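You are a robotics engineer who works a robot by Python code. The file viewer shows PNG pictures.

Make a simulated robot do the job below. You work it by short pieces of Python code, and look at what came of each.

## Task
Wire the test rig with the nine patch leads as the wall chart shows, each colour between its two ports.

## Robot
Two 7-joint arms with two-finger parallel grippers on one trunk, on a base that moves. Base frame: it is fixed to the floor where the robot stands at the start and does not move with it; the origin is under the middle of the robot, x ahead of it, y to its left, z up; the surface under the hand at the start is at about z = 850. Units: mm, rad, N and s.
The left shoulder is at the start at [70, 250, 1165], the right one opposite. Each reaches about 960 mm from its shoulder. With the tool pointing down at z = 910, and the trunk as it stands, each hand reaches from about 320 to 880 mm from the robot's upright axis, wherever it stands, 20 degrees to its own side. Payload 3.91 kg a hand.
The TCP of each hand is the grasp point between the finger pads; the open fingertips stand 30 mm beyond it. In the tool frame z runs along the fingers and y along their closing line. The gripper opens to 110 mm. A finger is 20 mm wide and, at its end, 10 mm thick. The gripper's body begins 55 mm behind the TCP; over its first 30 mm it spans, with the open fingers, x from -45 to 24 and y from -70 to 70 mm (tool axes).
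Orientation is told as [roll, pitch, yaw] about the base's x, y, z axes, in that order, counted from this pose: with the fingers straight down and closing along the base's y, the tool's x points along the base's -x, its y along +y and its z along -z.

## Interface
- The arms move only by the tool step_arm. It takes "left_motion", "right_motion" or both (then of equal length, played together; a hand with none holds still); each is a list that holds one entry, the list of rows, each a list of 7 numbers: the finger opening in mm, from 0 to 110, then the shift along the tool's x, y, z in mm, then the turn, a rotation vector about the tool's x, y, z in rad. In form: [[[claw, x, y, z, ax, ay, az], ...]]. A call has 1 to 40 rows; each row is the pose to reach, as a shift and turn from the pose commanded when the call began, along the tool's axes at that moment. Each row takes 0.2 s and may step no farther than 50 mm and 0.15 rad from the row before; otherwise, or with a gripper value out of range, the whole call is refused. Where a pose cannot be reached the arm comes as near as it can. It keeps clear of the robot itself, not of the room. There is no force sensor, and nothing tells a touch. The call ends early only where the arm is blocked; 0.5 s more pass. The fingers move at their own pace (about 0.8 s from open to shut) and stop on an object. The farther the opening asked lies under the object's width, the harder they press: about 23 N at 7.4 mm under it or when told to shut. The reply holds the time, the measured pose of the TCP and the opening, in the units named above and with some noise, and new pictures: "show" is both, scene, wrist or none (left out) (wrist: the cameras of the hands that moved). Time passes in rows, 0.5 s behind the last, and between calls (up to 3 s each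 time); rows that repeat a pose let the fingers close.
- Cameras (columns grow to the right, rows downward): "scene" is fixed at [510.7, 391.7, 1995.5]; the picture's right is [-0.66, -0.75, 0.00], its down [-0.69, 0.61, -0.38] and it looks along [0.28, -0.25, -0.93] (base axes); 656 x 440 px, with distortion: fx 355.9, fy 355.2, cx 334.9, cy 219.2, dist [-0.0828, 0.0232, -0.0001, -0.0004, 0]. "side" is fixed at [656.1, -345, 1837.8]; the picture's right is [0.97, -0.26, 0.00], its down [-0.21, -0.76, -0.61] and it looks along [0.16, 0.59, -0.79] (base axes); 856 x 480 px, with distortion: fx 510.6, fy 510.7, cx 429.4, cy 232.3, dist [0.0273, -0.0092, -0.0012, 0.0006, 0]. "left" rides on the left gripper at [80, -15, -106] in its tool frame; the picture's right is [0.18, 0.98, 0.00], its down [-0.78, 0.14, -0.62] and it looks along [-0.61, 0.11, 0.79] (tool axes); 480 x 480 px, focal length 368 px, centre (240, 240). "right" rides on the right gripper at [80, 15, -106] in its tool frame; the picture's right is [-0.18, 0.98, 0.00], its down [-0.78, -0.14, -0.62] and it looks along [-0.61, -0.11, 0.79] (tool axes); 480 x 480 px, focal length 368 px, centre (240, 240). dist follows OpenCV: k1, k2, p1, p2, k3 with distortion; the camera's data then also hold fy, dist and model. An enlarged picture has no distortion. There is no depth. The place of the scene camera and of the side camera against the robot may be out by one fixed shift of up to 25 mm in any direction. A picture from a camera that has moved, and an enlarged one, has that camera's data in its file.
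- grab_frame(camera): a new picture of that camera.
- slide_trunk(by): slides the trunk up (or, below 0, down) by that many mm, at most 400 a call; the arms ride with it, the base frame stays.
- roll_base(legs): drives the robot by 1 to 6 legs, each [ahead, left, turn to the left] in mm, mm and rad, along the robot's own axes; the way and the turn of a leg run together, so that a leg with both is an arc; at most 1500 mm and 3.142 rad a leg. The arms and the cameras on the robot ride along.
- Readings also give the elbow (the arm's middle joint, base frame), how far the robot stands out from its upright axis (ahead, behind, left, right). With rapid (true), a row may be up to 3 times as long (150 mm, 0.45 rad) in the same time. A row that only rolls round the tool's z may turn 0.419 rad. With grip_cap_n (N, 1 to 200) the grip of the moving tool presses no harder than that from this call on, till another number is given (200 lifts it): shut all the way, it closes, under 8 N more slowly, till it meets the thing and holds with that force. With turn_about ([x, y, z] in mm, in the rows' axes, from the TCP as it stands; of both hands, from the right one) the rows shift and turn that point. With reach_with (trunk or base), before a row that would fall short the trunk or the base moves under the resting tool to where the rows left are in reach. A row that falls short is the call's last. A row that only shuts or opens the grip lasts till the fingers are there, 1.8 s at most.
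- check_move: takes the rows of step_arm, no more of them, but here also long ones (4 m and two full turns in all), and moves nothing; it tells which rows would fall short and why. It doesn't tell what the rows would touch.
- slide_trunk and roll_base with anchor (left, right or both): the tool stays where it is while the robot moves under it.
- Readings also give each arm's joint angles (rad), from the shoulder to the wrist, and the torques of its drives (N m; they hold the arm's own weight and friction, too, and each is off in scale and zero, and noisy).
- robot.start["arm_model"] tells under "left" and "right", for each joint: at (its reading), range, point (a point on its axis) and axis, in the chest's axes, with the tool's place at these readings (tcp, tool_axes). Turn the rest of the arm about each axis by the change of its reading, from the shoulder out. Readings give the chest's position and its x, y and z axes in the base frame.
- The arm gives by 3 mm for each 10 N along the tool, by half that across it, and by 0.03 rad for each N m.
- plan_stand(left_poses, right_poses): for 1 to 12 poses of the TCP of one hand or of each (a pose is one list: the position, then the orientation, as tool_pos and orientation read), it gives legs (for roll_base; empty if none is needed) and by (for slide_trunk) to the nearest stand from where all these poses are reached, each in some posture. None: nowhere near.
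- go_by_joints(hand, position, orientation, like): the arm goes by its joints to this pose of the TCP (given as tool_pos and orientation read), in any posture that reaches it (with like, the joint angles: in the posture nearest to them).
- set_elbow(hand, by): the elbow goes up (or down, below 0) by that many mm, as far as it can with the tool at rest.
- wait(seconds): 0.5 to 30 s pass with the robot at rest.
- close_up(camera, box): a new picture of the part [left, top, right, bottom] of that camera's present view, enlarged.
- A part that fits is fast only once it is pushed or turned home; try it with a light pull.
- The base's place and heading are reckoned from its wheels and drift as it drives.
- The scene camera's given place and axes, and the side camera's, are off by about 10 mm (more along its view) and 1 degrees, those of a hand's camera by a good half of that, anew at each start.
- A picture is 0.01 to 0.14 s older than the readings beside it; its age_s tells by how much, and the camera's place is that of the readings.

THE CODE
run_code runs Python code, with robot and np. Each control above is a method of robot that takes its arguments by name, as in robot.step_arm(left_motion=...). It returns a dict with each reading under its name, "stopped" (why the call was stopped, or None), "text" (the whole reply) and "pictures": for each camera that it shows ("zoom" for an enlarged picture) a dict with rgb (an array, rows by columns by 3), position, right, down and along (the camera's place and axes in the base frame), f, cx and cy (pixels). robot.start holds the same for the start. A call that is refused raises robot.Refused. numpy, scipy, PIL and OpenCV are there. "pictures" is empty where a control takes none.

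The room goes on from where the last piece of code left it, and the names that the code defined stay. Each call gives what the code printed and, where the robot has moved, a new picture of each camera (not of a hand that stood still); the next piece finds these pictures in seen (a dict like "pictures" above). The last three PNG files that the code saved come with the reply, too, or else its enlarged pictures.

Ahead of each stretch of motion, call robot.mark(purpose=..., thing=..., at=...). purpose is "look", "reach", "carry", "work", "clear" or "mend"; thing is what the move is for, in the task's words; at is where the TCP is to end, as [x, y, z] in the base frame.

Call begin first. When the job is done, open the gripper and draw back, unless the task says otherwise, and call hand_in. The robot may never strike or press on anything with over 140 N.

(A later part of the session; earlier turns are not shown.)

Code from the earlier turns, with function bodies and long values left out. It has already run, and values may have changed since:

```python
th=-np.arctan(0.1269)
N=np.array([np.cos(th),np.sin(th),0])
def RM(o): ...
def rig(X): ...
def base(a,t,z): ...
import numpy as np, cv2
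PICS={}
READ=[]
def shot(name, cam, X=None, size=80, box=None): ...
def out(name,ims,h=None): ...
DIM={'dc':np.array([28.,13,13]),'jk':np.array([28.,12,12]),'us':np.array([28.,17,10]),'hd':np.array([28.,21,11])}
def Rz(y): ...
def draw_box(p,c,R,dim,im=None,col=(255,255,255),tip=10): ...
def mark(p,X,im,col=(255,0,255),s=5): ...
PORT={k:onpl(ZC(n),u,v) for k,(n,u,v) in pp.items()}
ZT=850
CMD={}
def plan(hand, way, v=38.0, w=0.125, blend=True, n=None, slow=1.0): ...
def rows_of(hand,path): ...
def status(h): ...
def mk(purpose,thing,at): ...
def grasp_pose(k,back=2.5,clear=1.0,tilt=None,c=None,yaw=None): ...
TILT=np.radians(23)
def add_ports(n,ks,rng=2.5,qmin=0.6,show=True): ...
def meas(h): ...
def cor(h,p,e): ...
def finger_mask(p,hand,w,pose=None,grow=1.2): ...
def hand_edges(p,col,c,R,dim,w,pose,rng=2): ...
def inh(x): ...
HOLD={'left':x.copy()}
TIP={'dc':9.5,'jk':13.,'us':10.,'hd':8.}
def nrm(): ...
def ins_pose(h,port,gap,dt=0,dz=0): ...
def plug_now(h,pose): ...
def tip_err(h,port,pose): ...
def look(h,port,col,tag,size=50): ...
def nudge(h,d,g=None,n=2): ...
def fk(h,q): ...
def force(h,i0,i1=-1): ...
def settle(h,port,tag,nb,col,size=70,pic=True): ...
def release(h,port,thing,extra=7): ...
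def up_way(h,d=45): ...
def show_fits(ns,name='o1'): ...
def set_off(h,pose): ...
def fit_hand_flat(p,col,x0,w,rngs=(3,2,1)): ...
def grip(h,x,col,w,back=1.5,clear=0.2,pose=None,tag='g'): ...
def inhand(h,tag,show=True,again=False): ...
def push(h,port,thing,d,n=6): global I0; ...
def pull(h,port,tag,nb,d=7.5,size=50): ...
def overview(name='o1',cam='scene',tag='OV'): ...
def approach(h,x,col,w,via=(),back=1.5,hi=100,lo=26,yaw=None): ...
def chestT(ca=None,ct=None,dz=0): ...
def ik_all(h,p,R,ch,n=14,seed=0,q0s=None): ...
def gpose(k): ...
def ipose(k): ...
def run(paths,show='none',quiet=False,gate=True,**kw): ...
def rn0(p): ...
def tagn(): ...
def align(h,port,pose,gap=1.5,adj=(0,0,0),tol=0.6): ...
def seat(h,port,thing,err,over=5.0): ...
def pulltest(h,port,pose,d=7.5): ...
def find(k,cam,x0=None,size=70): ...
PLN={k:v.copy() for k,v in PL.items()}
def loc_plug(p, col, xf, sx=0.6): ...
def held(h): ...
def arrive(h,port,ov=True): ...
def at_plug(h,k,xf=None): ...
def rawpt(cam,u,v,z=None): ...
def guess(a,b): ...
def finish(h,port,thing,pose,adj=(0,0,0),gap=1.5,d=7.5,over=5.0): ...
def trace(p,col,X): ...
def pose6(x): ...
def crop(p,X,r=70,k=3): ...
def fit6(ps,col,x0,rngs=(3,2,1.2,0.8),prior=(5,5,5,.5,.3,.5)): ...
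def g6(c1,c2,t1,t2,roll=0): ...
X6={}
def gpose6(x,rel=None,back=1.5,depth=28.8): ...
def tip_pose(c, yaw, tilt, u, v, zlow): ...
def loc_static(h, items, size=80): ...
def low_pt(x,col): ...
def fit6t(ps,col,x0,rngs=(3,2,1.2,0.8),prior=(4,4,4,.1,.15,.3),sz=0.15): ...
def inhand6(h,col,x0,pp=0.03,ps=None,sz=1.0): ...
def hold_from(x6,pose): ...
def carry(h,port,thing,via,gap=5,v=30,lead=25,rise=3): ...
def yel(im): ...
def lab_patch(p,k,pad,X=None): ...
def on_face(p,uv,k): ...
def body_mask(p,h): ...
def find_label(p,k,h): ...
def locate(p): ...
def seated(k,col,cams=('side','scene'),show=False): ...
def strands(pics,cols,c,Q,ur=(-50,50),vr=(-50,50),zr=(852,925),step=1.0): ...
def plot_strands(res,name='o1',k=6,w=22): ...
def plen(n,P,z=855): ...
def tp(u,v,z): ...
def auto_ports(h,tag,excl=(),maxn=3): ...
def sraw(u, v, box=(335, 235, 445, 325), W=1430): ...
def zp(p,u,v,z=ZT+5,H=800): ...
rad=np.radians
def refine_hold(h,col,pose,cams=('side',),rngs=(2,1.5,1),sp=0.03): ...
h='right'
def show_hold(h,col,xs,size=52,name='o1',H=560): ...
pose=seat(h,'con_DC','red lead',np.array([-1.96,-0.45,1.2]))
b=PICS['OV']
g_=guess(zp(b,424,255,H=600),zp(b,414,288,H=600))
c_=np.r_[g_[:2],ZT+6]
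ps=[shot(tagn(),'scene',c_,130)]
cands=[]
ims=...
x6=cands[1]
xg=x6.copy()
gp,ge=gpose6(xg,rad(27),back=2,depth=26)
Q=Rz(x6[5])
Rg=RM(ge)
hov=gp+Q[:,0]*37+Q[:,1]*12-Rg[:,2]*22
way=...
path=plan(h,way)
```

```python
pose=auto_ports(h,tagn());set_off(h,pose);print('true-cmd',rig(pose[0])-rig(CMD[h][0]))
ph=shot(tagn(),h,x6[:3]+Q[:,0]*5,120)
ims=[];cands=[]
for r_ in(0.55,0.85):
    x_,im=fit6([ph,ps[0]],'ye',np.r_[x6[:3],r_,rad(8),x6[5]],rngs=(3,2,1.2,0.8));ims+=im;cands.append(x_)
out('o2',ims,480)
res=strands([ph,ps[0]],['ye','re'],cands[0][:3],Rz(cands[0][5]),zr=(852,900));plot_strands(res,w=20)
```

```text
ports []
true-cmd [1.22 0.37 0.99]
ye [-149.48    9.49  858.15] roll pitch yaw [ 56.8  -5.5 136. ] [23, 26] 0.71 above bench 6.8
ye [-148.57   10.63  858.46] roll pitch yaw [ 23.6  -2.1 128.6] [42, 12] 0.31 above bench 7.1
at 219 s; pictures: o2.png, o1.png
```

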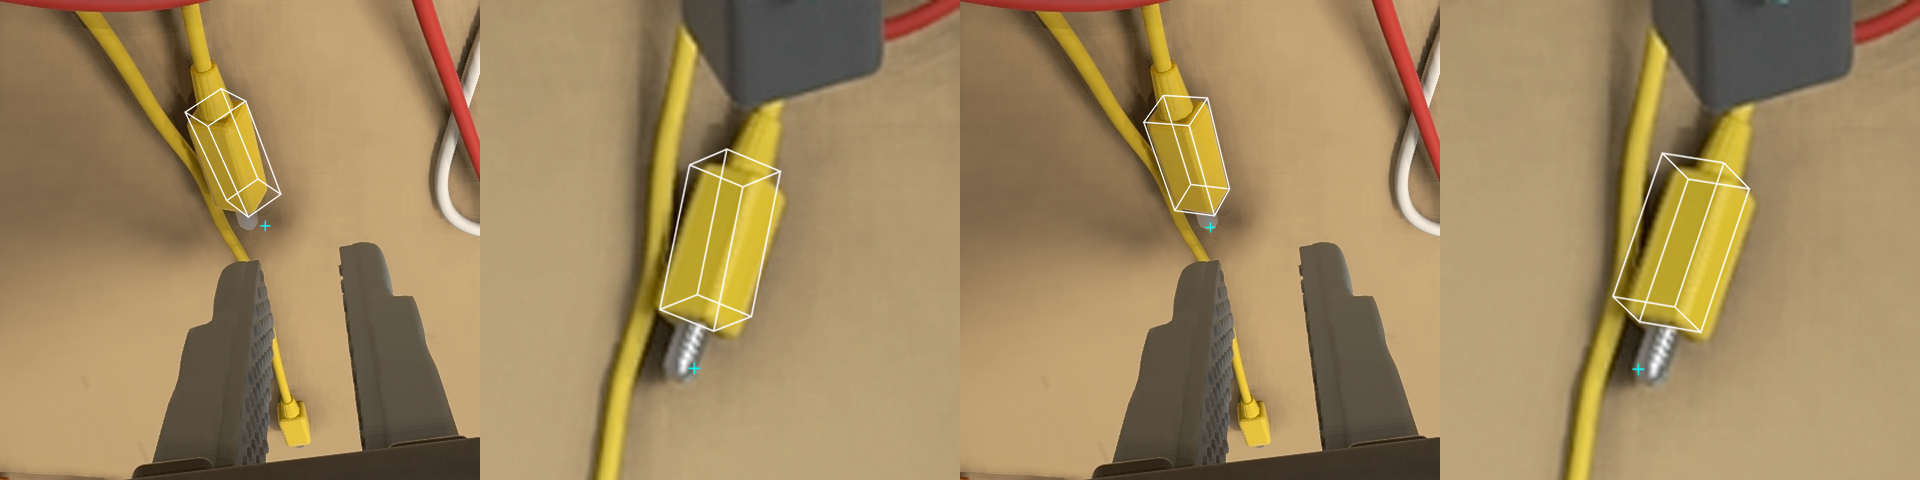

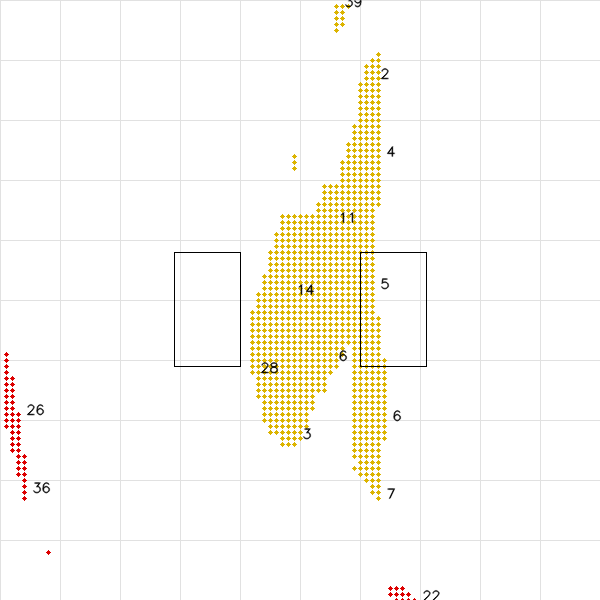

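```python
q=crop(ps[0],x6[:3],70,3);ph2=shot(tagn(),h,x6[:3],70)
i1=np.clip(255*(ph2['rgb']/255.)**0.75,0,255).astype(np.uint8);i2=q['rgb'].copy()
for p_,i_ in((ph2,i1),(q,i2)):
    c1,R1=pose6(x6);draw_box(p_,c1,R1,DIM['dc'],i_,tip=9.5);mark(p_,c1-R1[:,0]*23.5,i_)
    for u_ in(20,30,40):
        for v_ in(-10,0): mark(p_,np.r_[(c1+Q[:,0]*u_+Q[:,1]*v_)[:2],ZT+1.7],i_)
out('o1',[i1,i2],800);print(i1.shape,i2.shape)
```

```text
(480, 480, 3) (420, 420, 3)
at 219 s; pictures: o1.png
```

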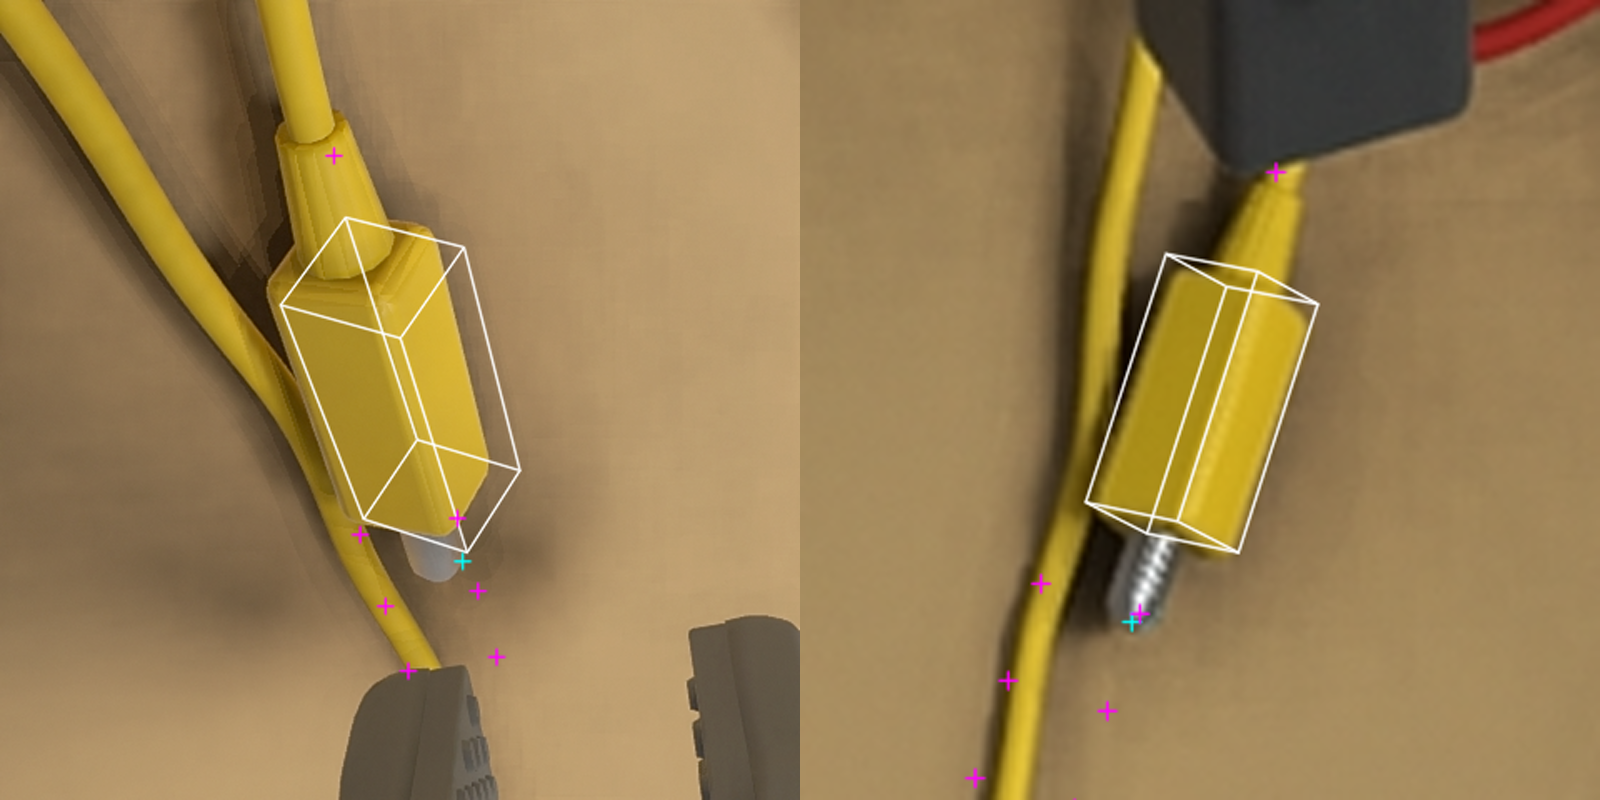

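```python
cY=x6[:3].copy();tl=-ge[1]
def TP(u,v,zl): 
    p,e=tip_pose(cY,ge[2],tl,u,v,zl);return cor(h,p,e)
pa,ea=TP(39,15,0.5);pb,_=TP(39,-2,0.3);pc,_=TP(22,-2,0.3)
mk('reach','yellow lead',pc)
path=plan(h,[(pa,ea,19)],v=14)+[(pa+(pb-pa)*f_,RM(ea),w_) for f_,w_ in((0.35,19),(0.75,22),(1.0,22))]+[(pb+(pc-pb)*f_,RM(ea),22) for f_ in(0.5,1.0)]
run({h:path})
pose=auto_ports(h,tagn());set_off(h,pose);print('true-cmd',rig(pose[0])-rig(CMD[h][0]))
ph=shot(tagn(),h,cY,70);sc=shot(tagn(),'scene',cY,130)
xn,ims=fit6t([ph],'ye',np.r_[cY-Q[:,1]*2,0.5,rad(4),x6[5]],rngs=(3,2,1.2,0.8),prior=(4,4,4,.4,.08,.1))
out('o1',ims+[crop(sc,cY,70,4)],600)
```

```text
right t 221.1 at [-158.89   20.06  882.7 ] err [-1.49  0.25  0.43] mrad [-0.  3.  3.] w 22.2 q [ 1.44  0.16 -1.64  1.26  1.81 -1.3  -1.2 ] elbow [-302. -358. 1111.]
ports []
true-cmd [-0.14  0.96  0.25]
ye [-148.84   11.27  858.21] roll pitch yaw [ 26.2  -0.3 128.7] [50] above bench 6.8
at 221 s; pictures: scene, right, side, o1.png
```

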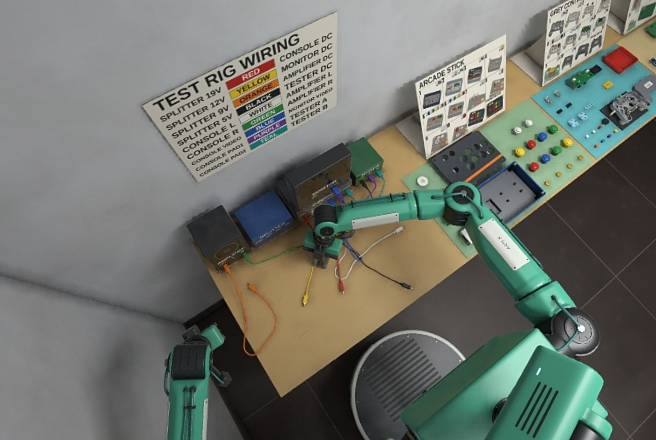

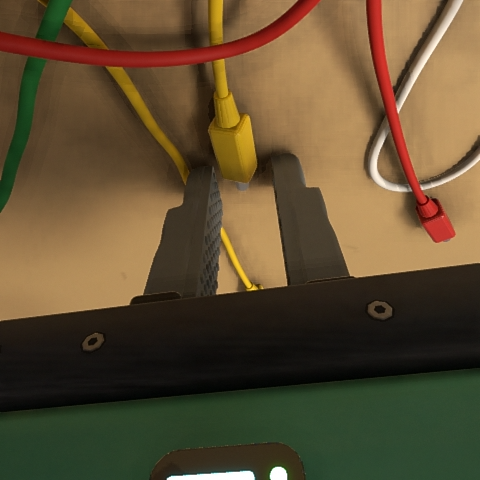

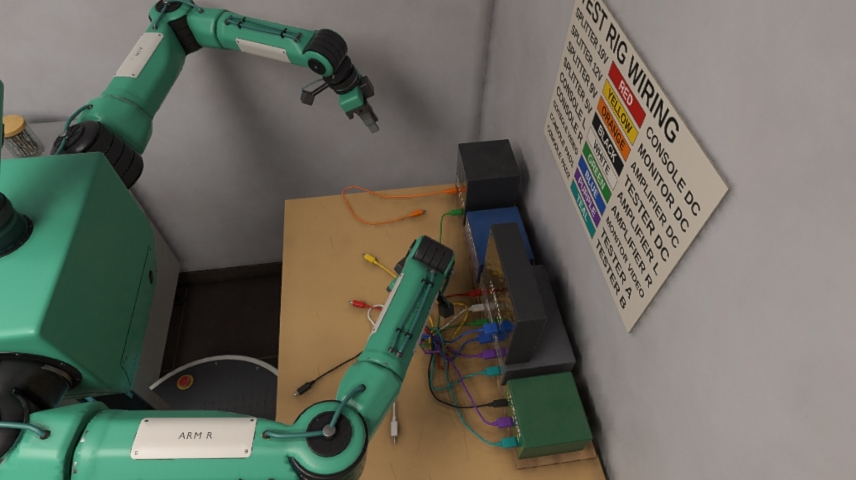

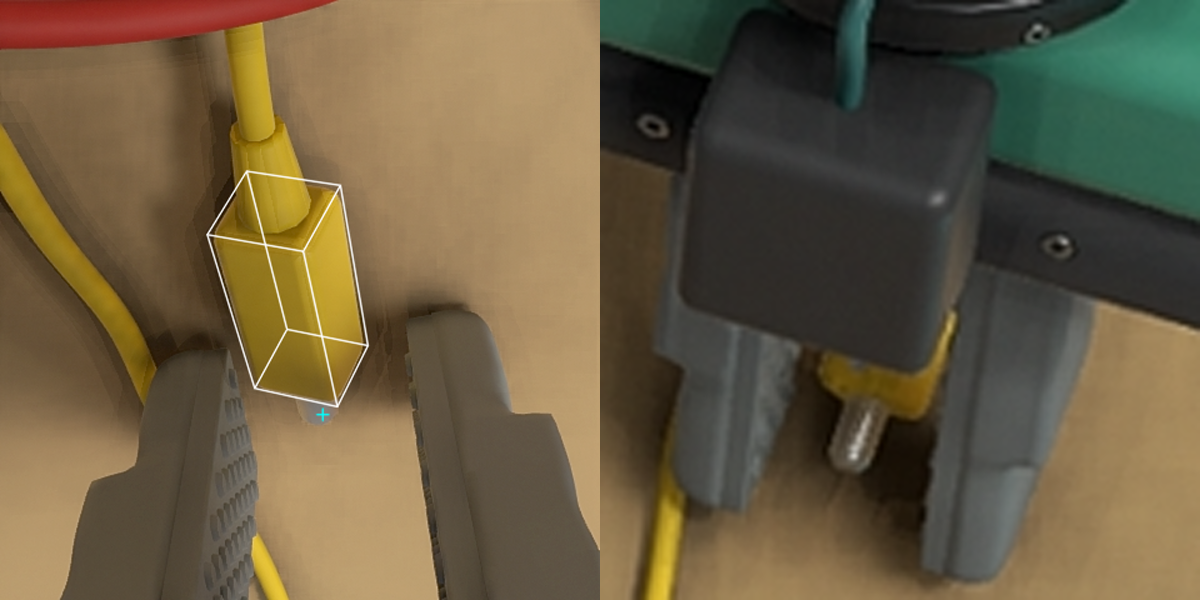

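```python
xg=xn.copy();xg[3]=0;xg[4]=0
gp,ge=gpose6(xg,rad(23),back=2,depth=27.3);Q=Rz(xg[5]);Rg=RM(ge)
print('low corner',(gp+Rg[:,2]*30+Rg[:,0]*10)[2]-ZT)
pb,eb=cor(h,gp,ge);pc=CMD[h][0];d_=Q.T@(pb-pc);print(d_)
mk('reach','yellow lead',gp)
path=plan(h,[(pb,eb,22)],v=10)+[(pb,RM(eb),0)]
run({h:path})
pose=auto_ports(h,tagn());print('true-cmd',rig(pose[0])-rig(CMD[h][0]))
hf=hold_from(xg,pose);print(hf[:2],np.degrees(hf[2]))
im=inhand6(h,'ye',hf);show_hold(h,'ye',[hf,HOLD[h]])
```

```text
low corner 0.4468127684696128
[-25.51  -0.85   0.82]
right t 223.0 at [-140.02   -1.54  882.1 ] err [ 0.76 -1.97 -0.99] mrad [-3. -1. -2.] w 13.9 q [ 1.44  0.19 -1.64  1.21  1.87 -1.31 -1.28] elbow [-301. -366. 1108.]
ports []
true-cmd [ 0.78 -0.38 -0.11]
[-3.57 28.37] -0.1950270585479774
hold [-2.98 29.02] -0.5 13
at 223 s; pictures: scene, right, side, o1.png
```

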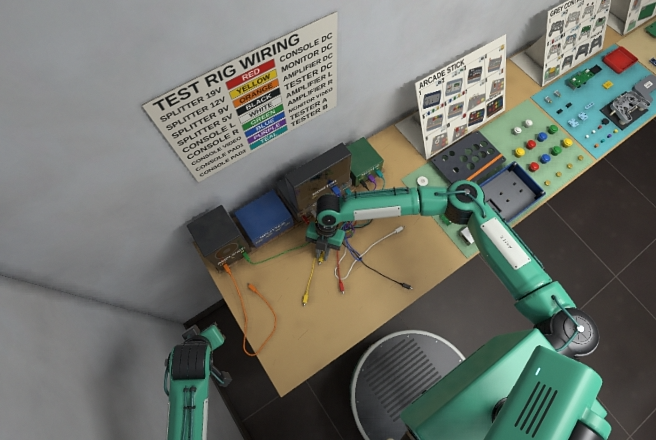

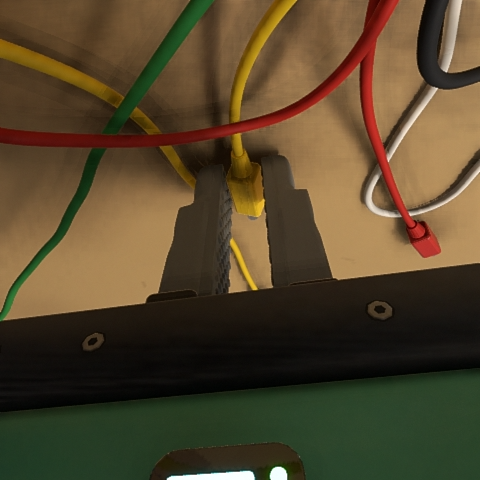

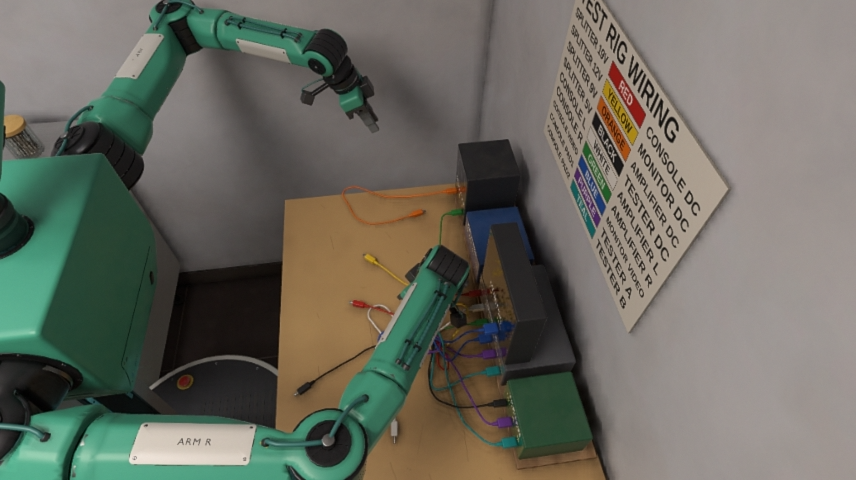

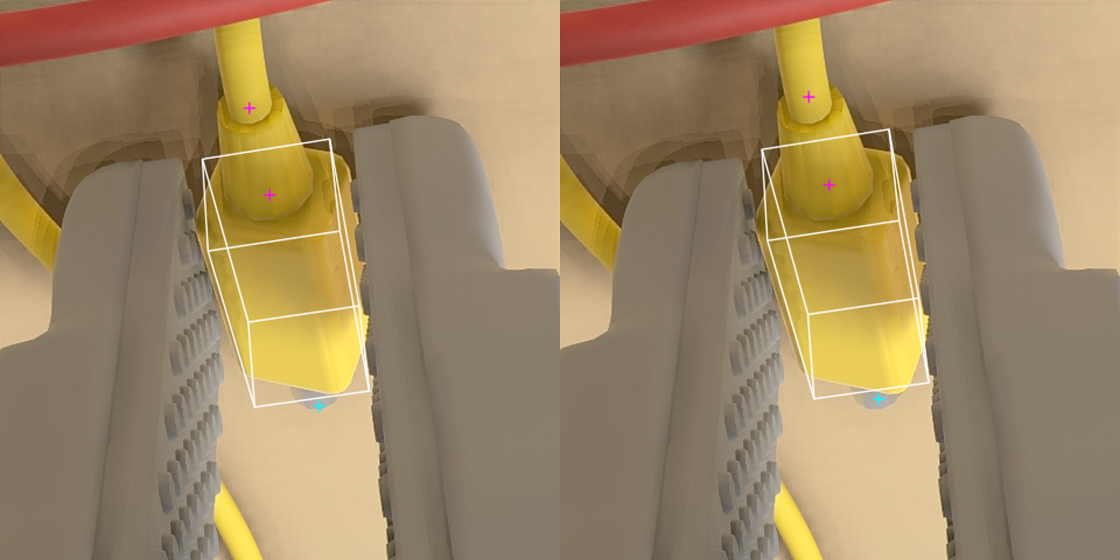

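```python
HOLD[h]=np.array([-3.2,28.7,rad(0),0])
I1=len(READ)-1
path,ip=carry(h,'mon_DC','yellow lead',[(base(-135,-18,920),th+rad(117)),(base(-115,-52,958),th+rad(62)),(base(-85,-66,982),th+rad(16))],gap=5,lead=14,rise=0)
print(len(path));mk('carry','yellow lead',ip);run({h:path})
pose=arrive(h,'mon_DC')
```

```text
22
right t 228.0 at [-45.05 -67.61 990.6 ] err [-1.01  0.12  2.11] mrad [-2. -3. -1.] w 13.8 q [ 1.74  0.24 -1.82  1.38  1.39 -1.23  1.19] elbow [-308. -385. 1224.]
ports [('sp5', 0.9, [-0.1, 0.2])]
labels [('con_DC', 0.9, [0.2, 0.0]), ('con_L', 0.89, [0.2, 0.0]), ('con_R', 0.45, [4.5, -2.7]), ('con_V', 0.77, [0.2, 0.2]), ('mon_DC', 0.85, [0.2, -0.8]), ('mon_V', 0.88, [0.0, 0.2])]
tip err [-4.6  -1.01  1.44] [-0.11 -0.14 -0.04]
true-cmd [-0.16 -0.43  1.65]
at 229 s; pictures: scene, right, side, o1.png, o2.png
```

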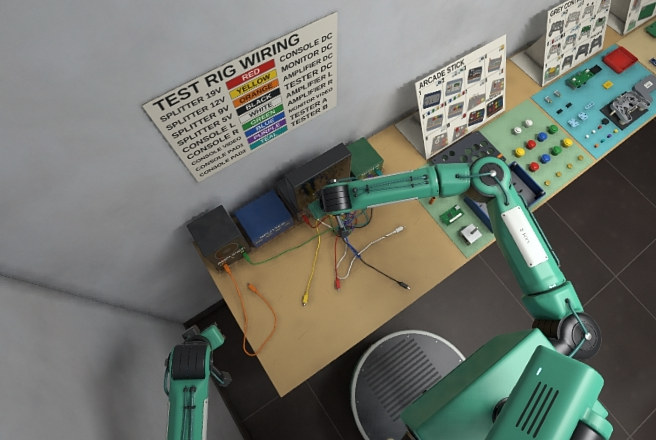

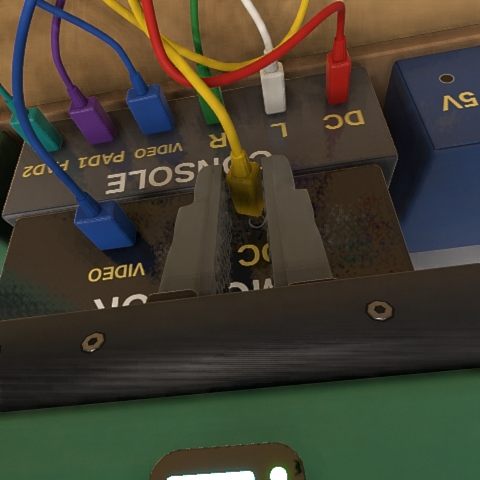

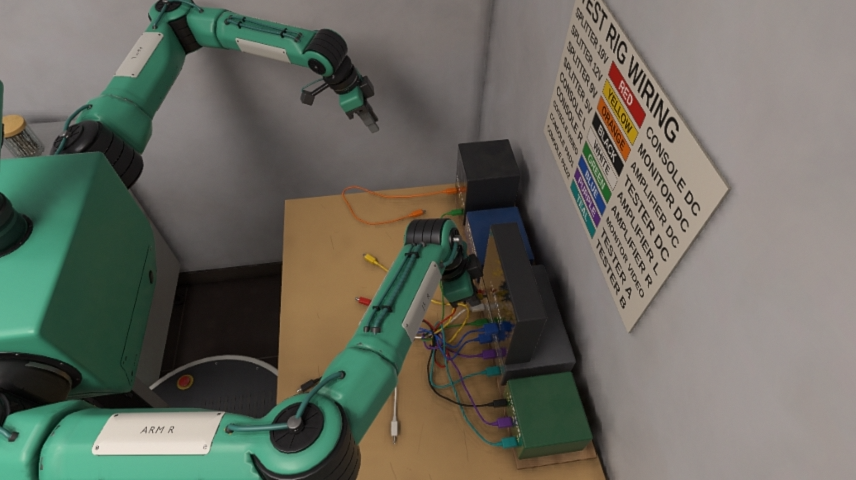

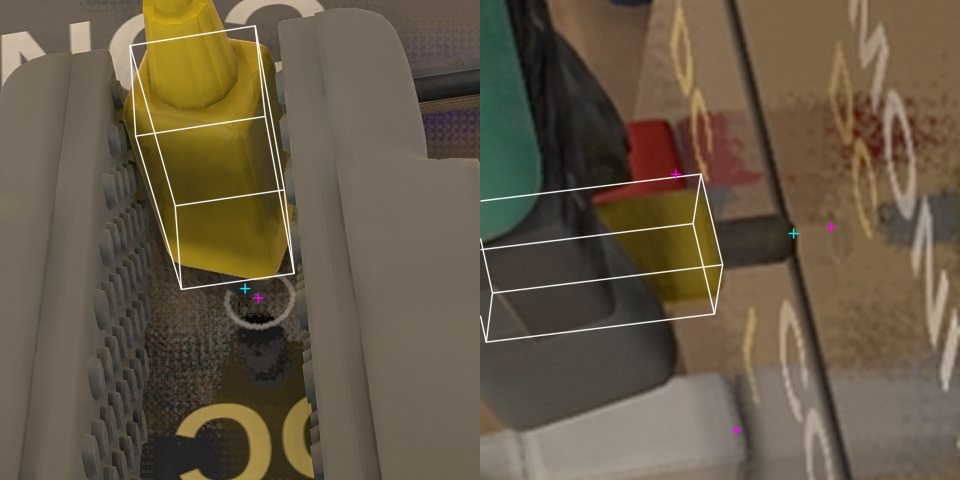

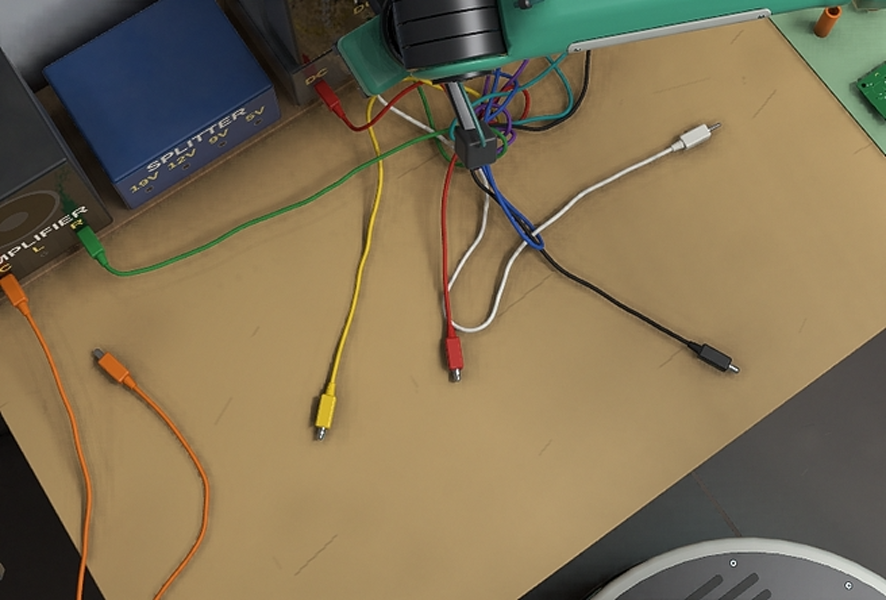

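```python
c1,R1=plug_now(h,pose)
ph=shot(tagn(),h,c1,50);sd=shot(tagn(),'side',c1,130)
xn,ims=fit6([ph,sd],'ye',np.r_[c1,0.45,0,th],rngs=(2,1.2,0.8),prior=(2,2,2,.3,.06,.03))
c2,R2=pose6(xn);tp_=c2+R2[:,0]*22;print('tip',rig(tp_)-rig(PORT['mon_DC']))
im=np.clip(255*(ph['rgb']/255.)**0.5,0,255).astype(np.uint8);mark(ph,PORT['mon_DC'],im)
out('o1',ims+[im],620)
```

```text
ye [-29.48 -68.25 964.15] roll pitch yaw [26.2 -2.4  0.8] [14, 19] 0.31 above bench 112.8
tip [-4.13 -0.86  1.45]
at 229 s; pictures: o1.png
```

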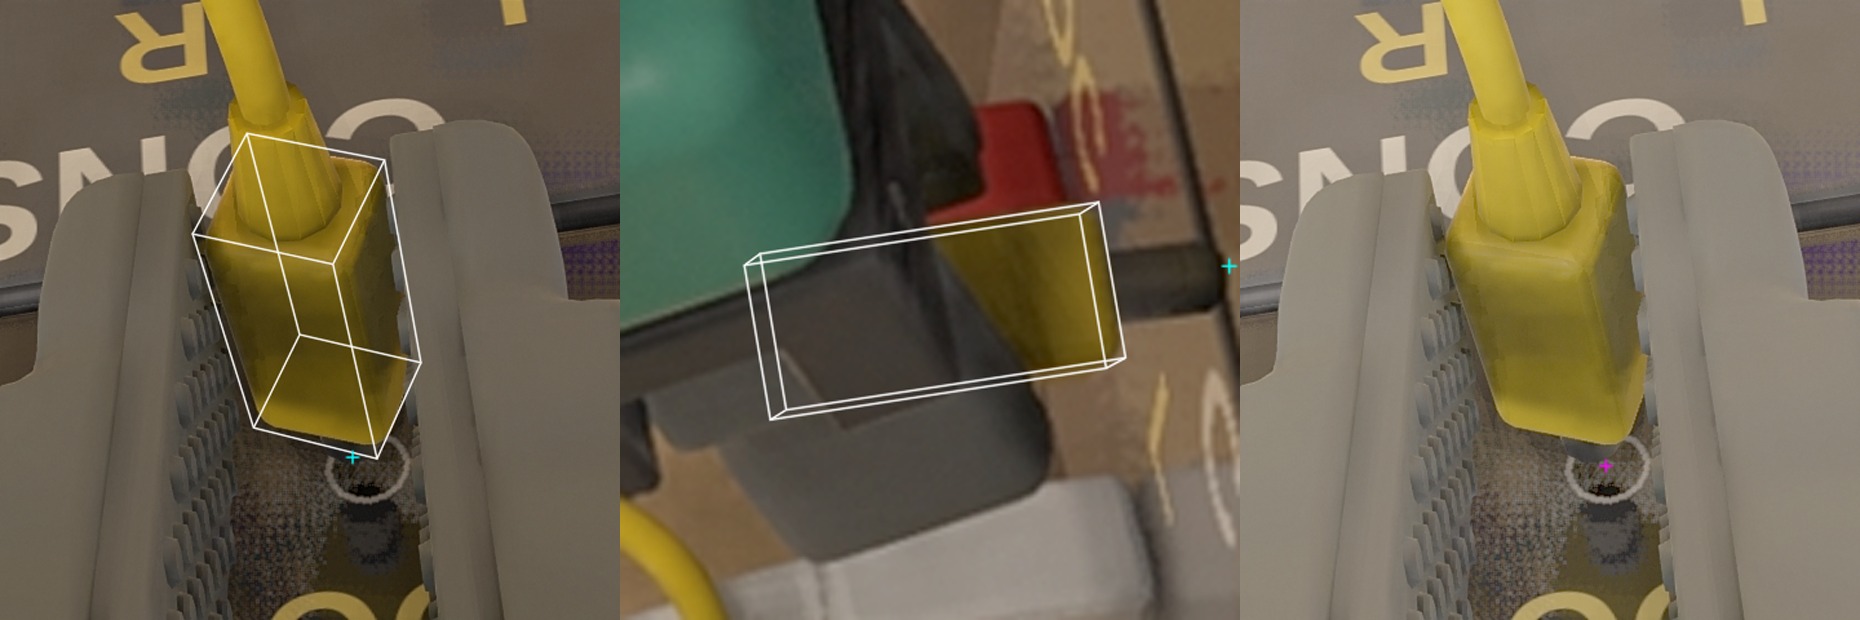

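```python
print(finish(h,'mon_DC','yellow lead',pose,adj=(0,-0.1,-0.2),d=8))
```

```text
ports [('sp5', 0.9, [-0.8, 0.9])]
labels [('con_DC', 0.9, [0.2, 0.0]), ('con_L', 0.89, [0.2, 0.0]), ('con_R', 0.29, [4.5, -3.6]), ('con_V', 0.77, [0.2, 0.2]), ('mon_DC', 0.83, [0.2, -0.6]), ('mon_V', 0.88, [0.0, 0.3])]
at mouth [-0.97  0.83 -0.72]
tip err [-0.97  0.93 -0.52] [-0.09 -0.04 -0.04]
NOT ALIGNED
False
at 230 s; pictures: scene, right, side, o1.png
```

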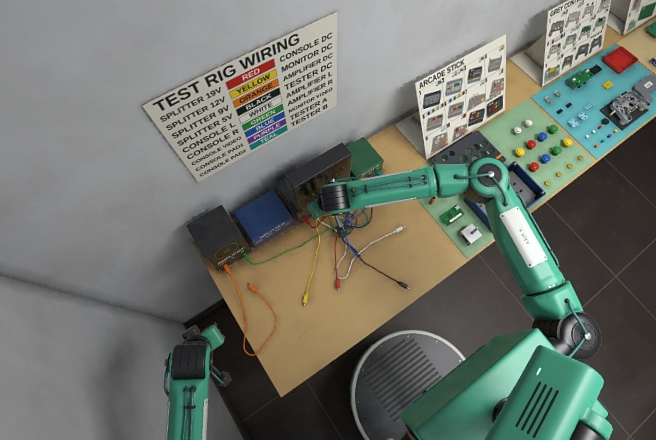

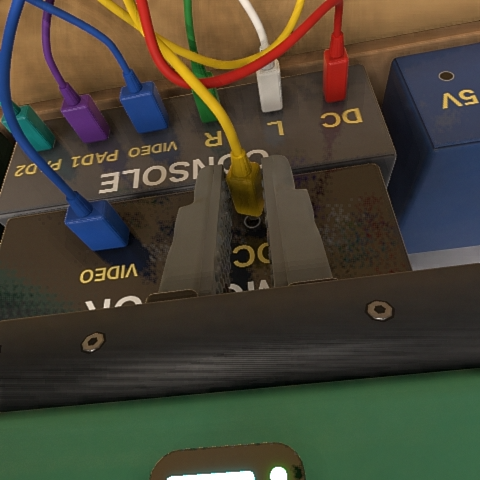

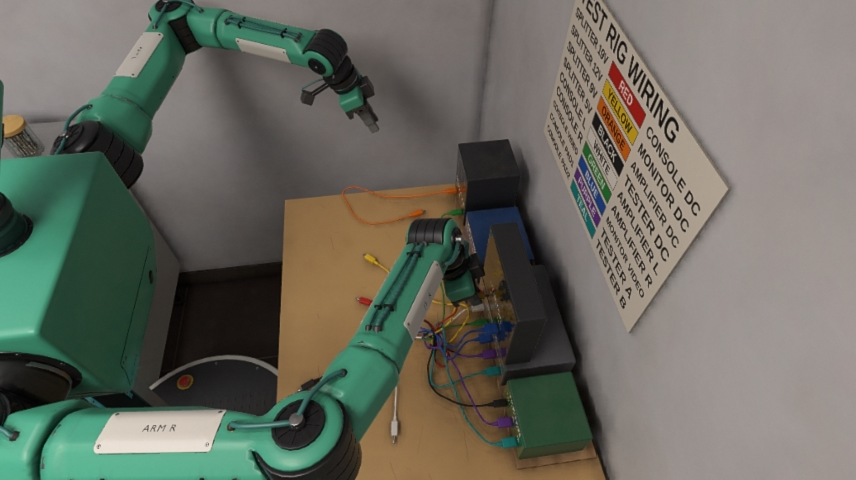

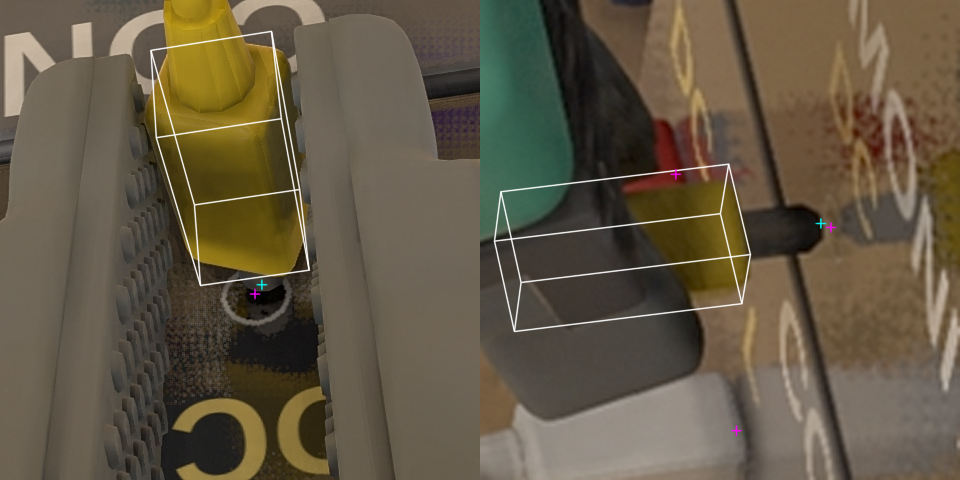

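```python
pose=seat(h,'mon_DC','yellow lead',np.array([-1.4,0.45,-0.55]))
if tip_err(h,'mon_DC',pose)[0][0]>TIP['dc']-1.2: print(pulltest(h,'mon_DC',pose,8))
out('o2',shot('OV','scene',box=[245,195,425,345]),600)
```

```text
right t 231.1 at [-29.47 -67.24 988.8 ] err [-4.43 -0.24  1.  ] mrad [-5.  6. -8.] w 13.8 q [ 1.72  0.22 -1.81  1.3   1.4  -1.24  1.14] elbow [-306. -374. 1219.]
force [10.44  4.09 -2.15]
ports [('sp5', 0.89, [-0.4, 1.2])]
labels [('con_DC', 0.9, [0.3, 0.0]), ('con_L', 0.89, [0.3, -0.2]), ('con_R', 0.44, [4.5, -3.6]), ('con_V', 0.77, [0.4, 0.0]), ('mon_DC', 0.74, [0.4, -0.9]), ('mon_V', 0.87, [0.3, 0.0])]
tip err [ 9.45 -0.14  0.47] [-0.28  0.35 -0.34]
true-cmd [-4.89  0.02  1.68]
ports [('sp5', 0.91, [0.3, -0.9])]
labels [('con_DC', 0.9, [0.2, 0.0]), ('con_L', 0.89, [0.2, 0.0]), ('con_R', 0.46, [4.5, -3.8]), ('con_V', 0.77, [0.0, 0.3]), ('mon_DC', 0.74, [0.2, -0.6]), ('mon_V', 0.87, [-0.2, 0.4])]
pull force [-4.97  0.21 -3.36] depth 9.4 -> 9.2 true-cmd [ 2.43 -0.09  1.15]
True
at 232 s; pictures: scene, right, side, o1.png, o2.png
```

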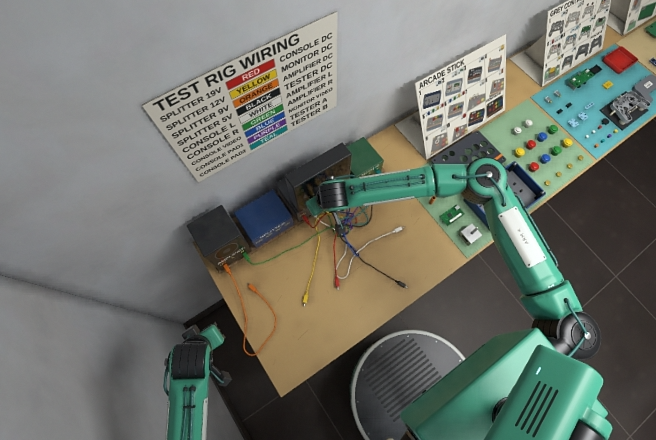

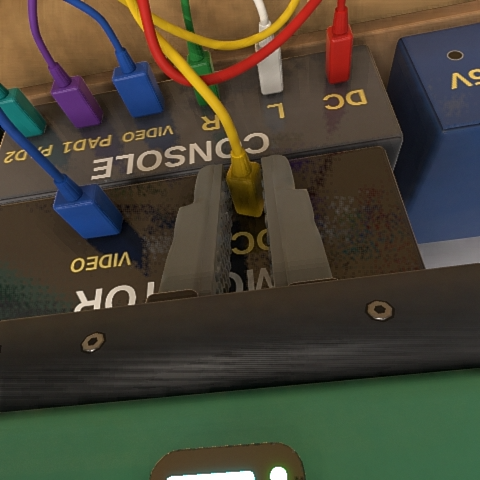

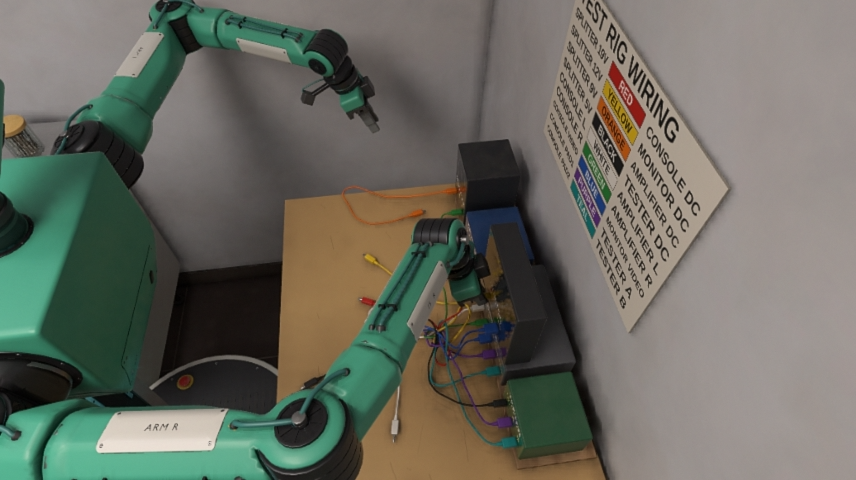

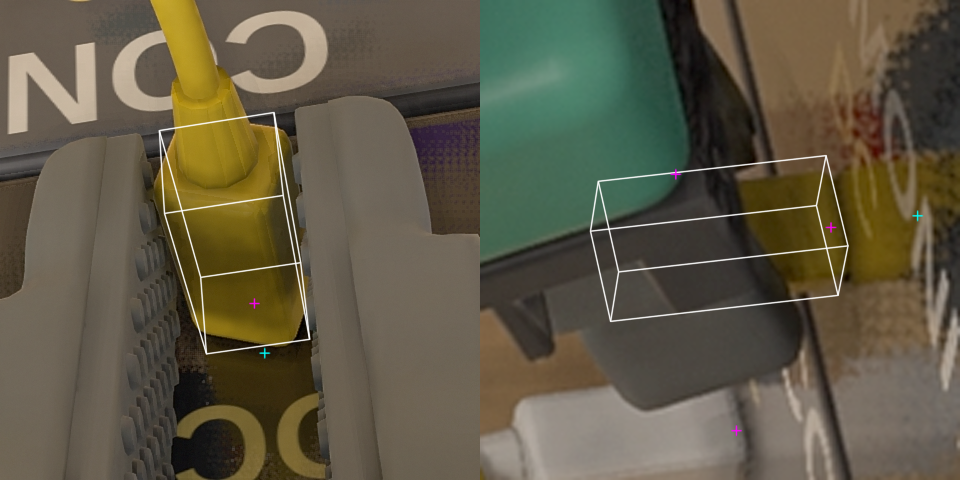

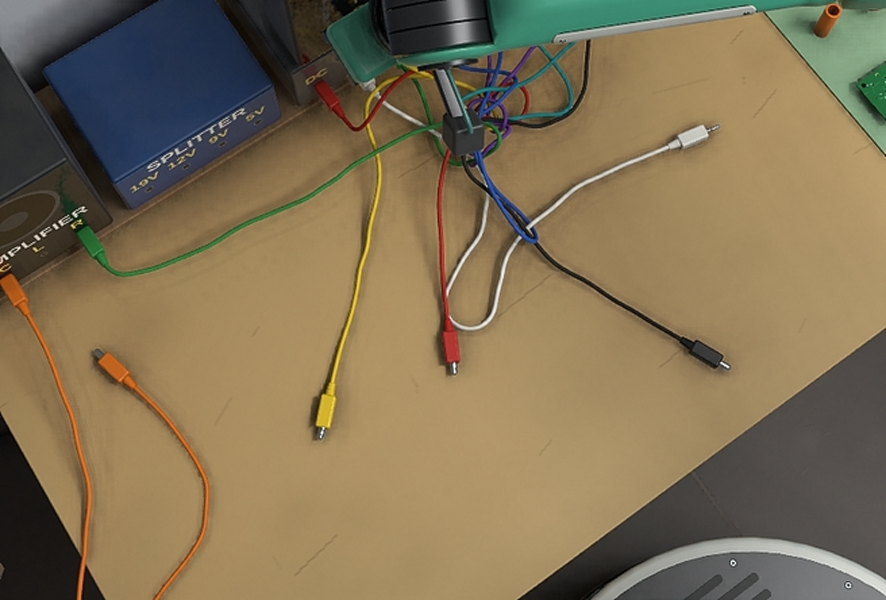

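```python
b=PICS['OV']
G0={'ye1':((326,410),(321,434)),'re2':((451,346),(452,370)),'bk2':((707,353),(725,366)),'wh2':((692,137),(712,130)),'or2':((114,368),(98,353))}
ims=[]
for k_,(c_,t_) in G0.items():
    g_=guess(zp(b,*c_,H=600),zp(b,*t_,H=600));C_=np.r_[g_[:2],ZT+5.3]
    ps=[shot(tagn(),'scene',C_,130)]+([shot(tagn(),'side',C_,130)] if k_ in('ye1','or2') else [])
    X6[k_],im=fit6t(ps,k_[:2],np.r_[C_,0,0,g_[2]],rngs=(4,3,2,1.2,0.8),prior=(4,4,4,.08,.04,.3));ims+=im[:1]
out('o1',ims,380)
print([ (j['range']) for j in robot.start['arm_model']['right']['joints']] if 'joints' in robot.start['arm_model']['right'] else robot.start['arm_model']['right'])
```

```text
ye [-231.98  126.07  856.79] roll pitch yaw [  3.4   0.  135.8] [44, 45] above bench 5.4
re [-245.45   14.34  856.93] roll pitch yaw [ -4.8   0.1 152.9] [44] above bench 5.6
bk [-366.63 -153.3   856.97] roll pitch yaw [   5.4   -0.  -156.2] [37] above bench 5.6
wh [-212.37 -259.5   856.94] roll pitch yaw [  -5.1    0.1 -100.7] [46] above bench 5.6
or [-107.48  248.65  856.58] roll pitch yaw [-1.1  0.  14.7] [48, 46] above bench 5.2
{'at': [1.78582, 0.40579, -1.27776, 1.78477, -1.28578, 1.88845, -1.68843], 'range': [[-1.15192, 2.96706], [-0.40143, 2.56563], [-2.56563, 2.56563], [0.03491, 2.51327], [-2.86234, 2.86234], [-2.00713, 2.00713], [-3.00197, 3.00197]], 'point': [[66.4, -175.9, 0.3], [66.4, -251.5, 0.2], [174.1, -298.9, 24.0], [431.4, -392.0, 86.8], [463.1, -284.3, 129.5], [490.6, -47.1, 208.7], [490.8, -47.0, 153.7]], 'axis': [[0.0, -1.0, -0.0013], [0.2164, 0.0013, -0.9763], [0.897, -0.395, 0.1983], [-0.3186, -0.2667, 0.9096], [0.1091, 0.9429, 0.3146], [-0.9932, 0.1164, -0.0045], [0.0048, 0.0018, -1.0]], 'slides': [False, False, False, False, False, False, False], 'tcp': [491.5, -46.7, 18.7], 'tool_axes':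 [[-1.0, -0.001, -0.0048], [-0.001, 1.0, 0.0018], [0.0048, 0.0018, -1.0]]}
at 232 s; pictures: o1.png
```

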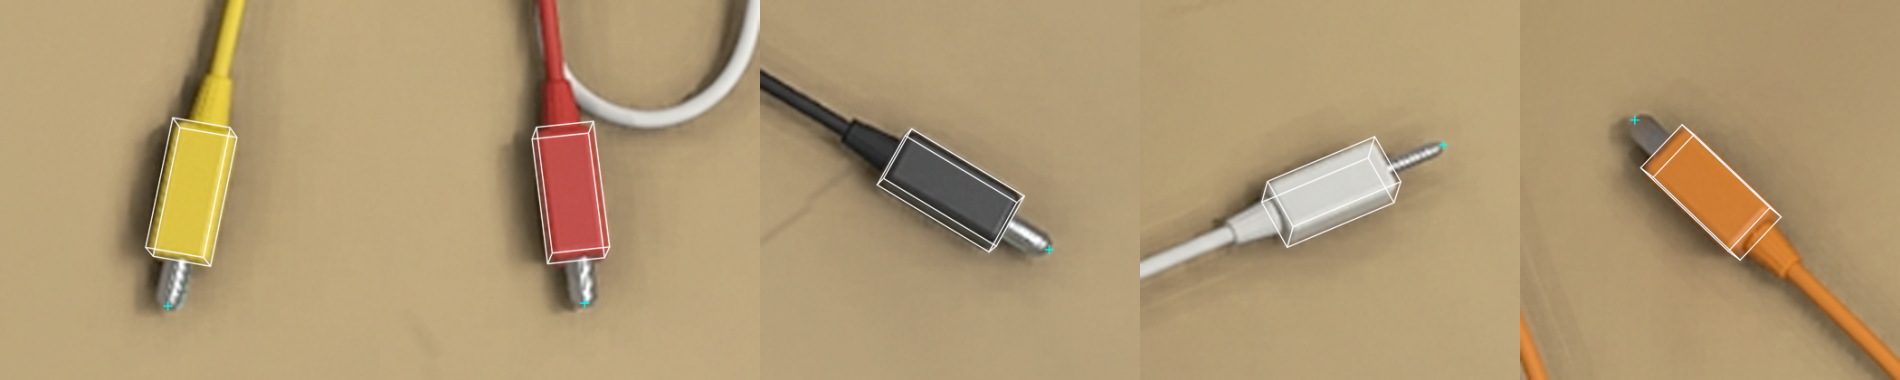

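```python
def tryway(h,way):
    path=plan(h,way,v=60,w=0.3)
    t=robot.check_move(**{h+'_motion':[rows_of(h,path)]})['text'];print(len(path),t[:400].replace('\n',' '))
for port in('sp5','sp12','sp19'):
    p_,R_=ipose(port);print(port);tryway('right',[(base(-110,0,1020),[0,-TILT,th],20),(p_+N*5,[0,-TILT,th],20)])
for k_ in('ye1','bk2'):
    x_=X6[k_].copy();x_[3:5]=0;gp,ge=gpose6(x_);ge[2]%=2*np.pi;print(k_);tryway('right',[(base(-150,0,1020),[0,-TILT,th+0.5],20),(gp,ge,20)])
for k_ in('ye1','re2','bk2','wh2'):
    x_=X6[k_].copy();x_[3:5]=0;gp,ge=gpose6(x_);ge[2]=ge[2]%(2*np.pi)-2*np.pi;print('L',k_,np.degrees(ge[2]-th));tryway('left',[(base(-230,250,1020),[0,-TILT,th-1.2],20),(gp,ge,20)])
```

```text
sp5
7 every row is in reach
sp12
8 every row is in reach
sp19
8 every row is in reach
ye1
12 every row is in reach
bk2
16 every row is in reach
L ye1 -224.23701956945465
16 every row is in reach
L re2 -207.07106569881256
15 left hand would fall short: row 14, 15 (row 14: the arm would meet the other arm; short by 16.0 mm and 0.14 rad; the last pose is in reach with the trunk moved by 50.0 mm; with reach_with the robot looks for a place from which the rows are in reach)
L bk2 -156.22468280935544
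15 every row is in reach
L wh2 -100.72952010059613
16 left hand would fall short: row 13, 14, 15, 16 (row 13: the arm would meet the other arm; short by 48.0 mm and 0.035 rad; another posture of the arm reaches the last pose; with reach_with the robot looks for a place from which the rows are in reach)
at 232 s; pictures: scene, side
```

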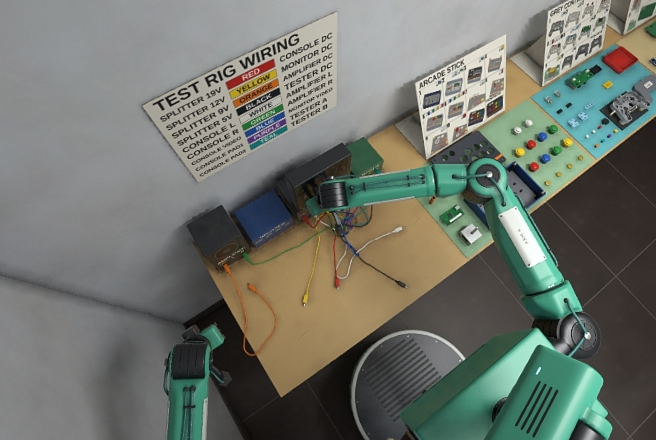

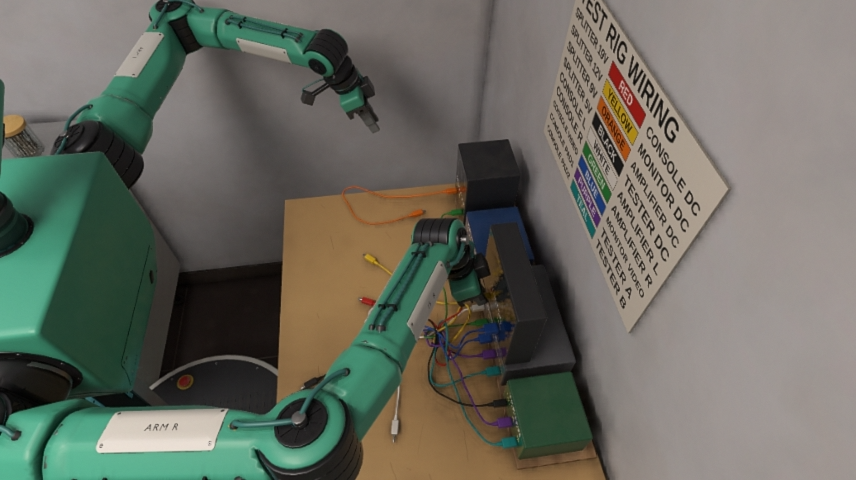

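```python
print(READ[-1].keys())
q_now=np.array(READ[-1]['q']['right']) if 'q' in READ[-1] else None;print(q_now)
for port in('con_DC','sp5','sp12','sp19'):
    p_,R_=ipose(port);s_=ik_all('right',p_+N*3,R_,chestT(),q0s=[np.array([1.63,0.08,-1.88,1.0,1.4,-1.15,1.16])]);print(port,[(a_[0],a_[1].round(2),a_[2].round(0)) for a_ in s_])
print(rig(chestT()[0]))
```

```text
dict_keys(['epoch', 'left', 'right', 'w', 'q', 'tq', 'el', 'clock', 'chest'])
[ 1.72  0.23 -1.81  1.33  1.38 -1.23  1.16]
con_DC [(0.49, array([ 1.55,  0.09, -1.75,  1.15,  1.25, -1.22,  1.16]), array([-295., -324., 1153.]))]
sp5 [(0.35, array([ 1.47, -0.06, -1.62,  1.  ,  1.15, -1.29,  1.13]), array([-298., -266., 1125.]))]
sp12 [(0.14, array([ 1.45, -0.26, -1.58,  0.73,  1.13, -1.29,  1.06]), array([-317., -185., 1119.]))]
sp19 [(0.0, array([ 1.44, -0.4 , -1.57,  0.52,  1.14, -1.27,  1.  ]), array([-337., -134., 1121.]))]
[-761.66  -57.95 1164.8 ]
at 232 s; pictures: none, as the robot has not moved
```

```python
h='right';x_=X6['ye1'];PLN['ye1']=np.r_[x_[:2],x_[5]]
release(h,'mon_DC','yellow lead',10)
path,gp=approach(h,PLN['ye1'],'ye',22,via=[up_way(h,45),(base(-130,-15,1025),[0,-TILT,th+rad(45)],22),(base(-190,60,1000),[0,-TILT,th+rad(105)],22)],hi=85)
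print(len(path));mk('reach','yellow lead',gp);run({h:path})
x,pose,im=at_plug(h,'ye1');out('o1',[im],560);out('o2',shot('OV','scene',box=[245,175,425,325]),600)
```

```text
26
right t 238.0 at [-214.42  111.29  906.3 ] err [ 1.14  1.21 -0.72] mrad [1. 7. 4.] w 22.1 q [ 1.45 -0.   -1.61  1.24  1.84 -1.33 -1.18] elbow [-300. -286. 1111.]
ye [-229.97  126.39  856.56] yaw 135.6 moved [2.04 0.07] n 51 res 0.28
plug [-230.96  126.33  856.56] 135.8 rn [-1.98  0.01 -0.33] true-cmd [ 1.39  1.02 -0.04]
at 238 s; pictures: scene, right, side, o1.png, o2.png
```

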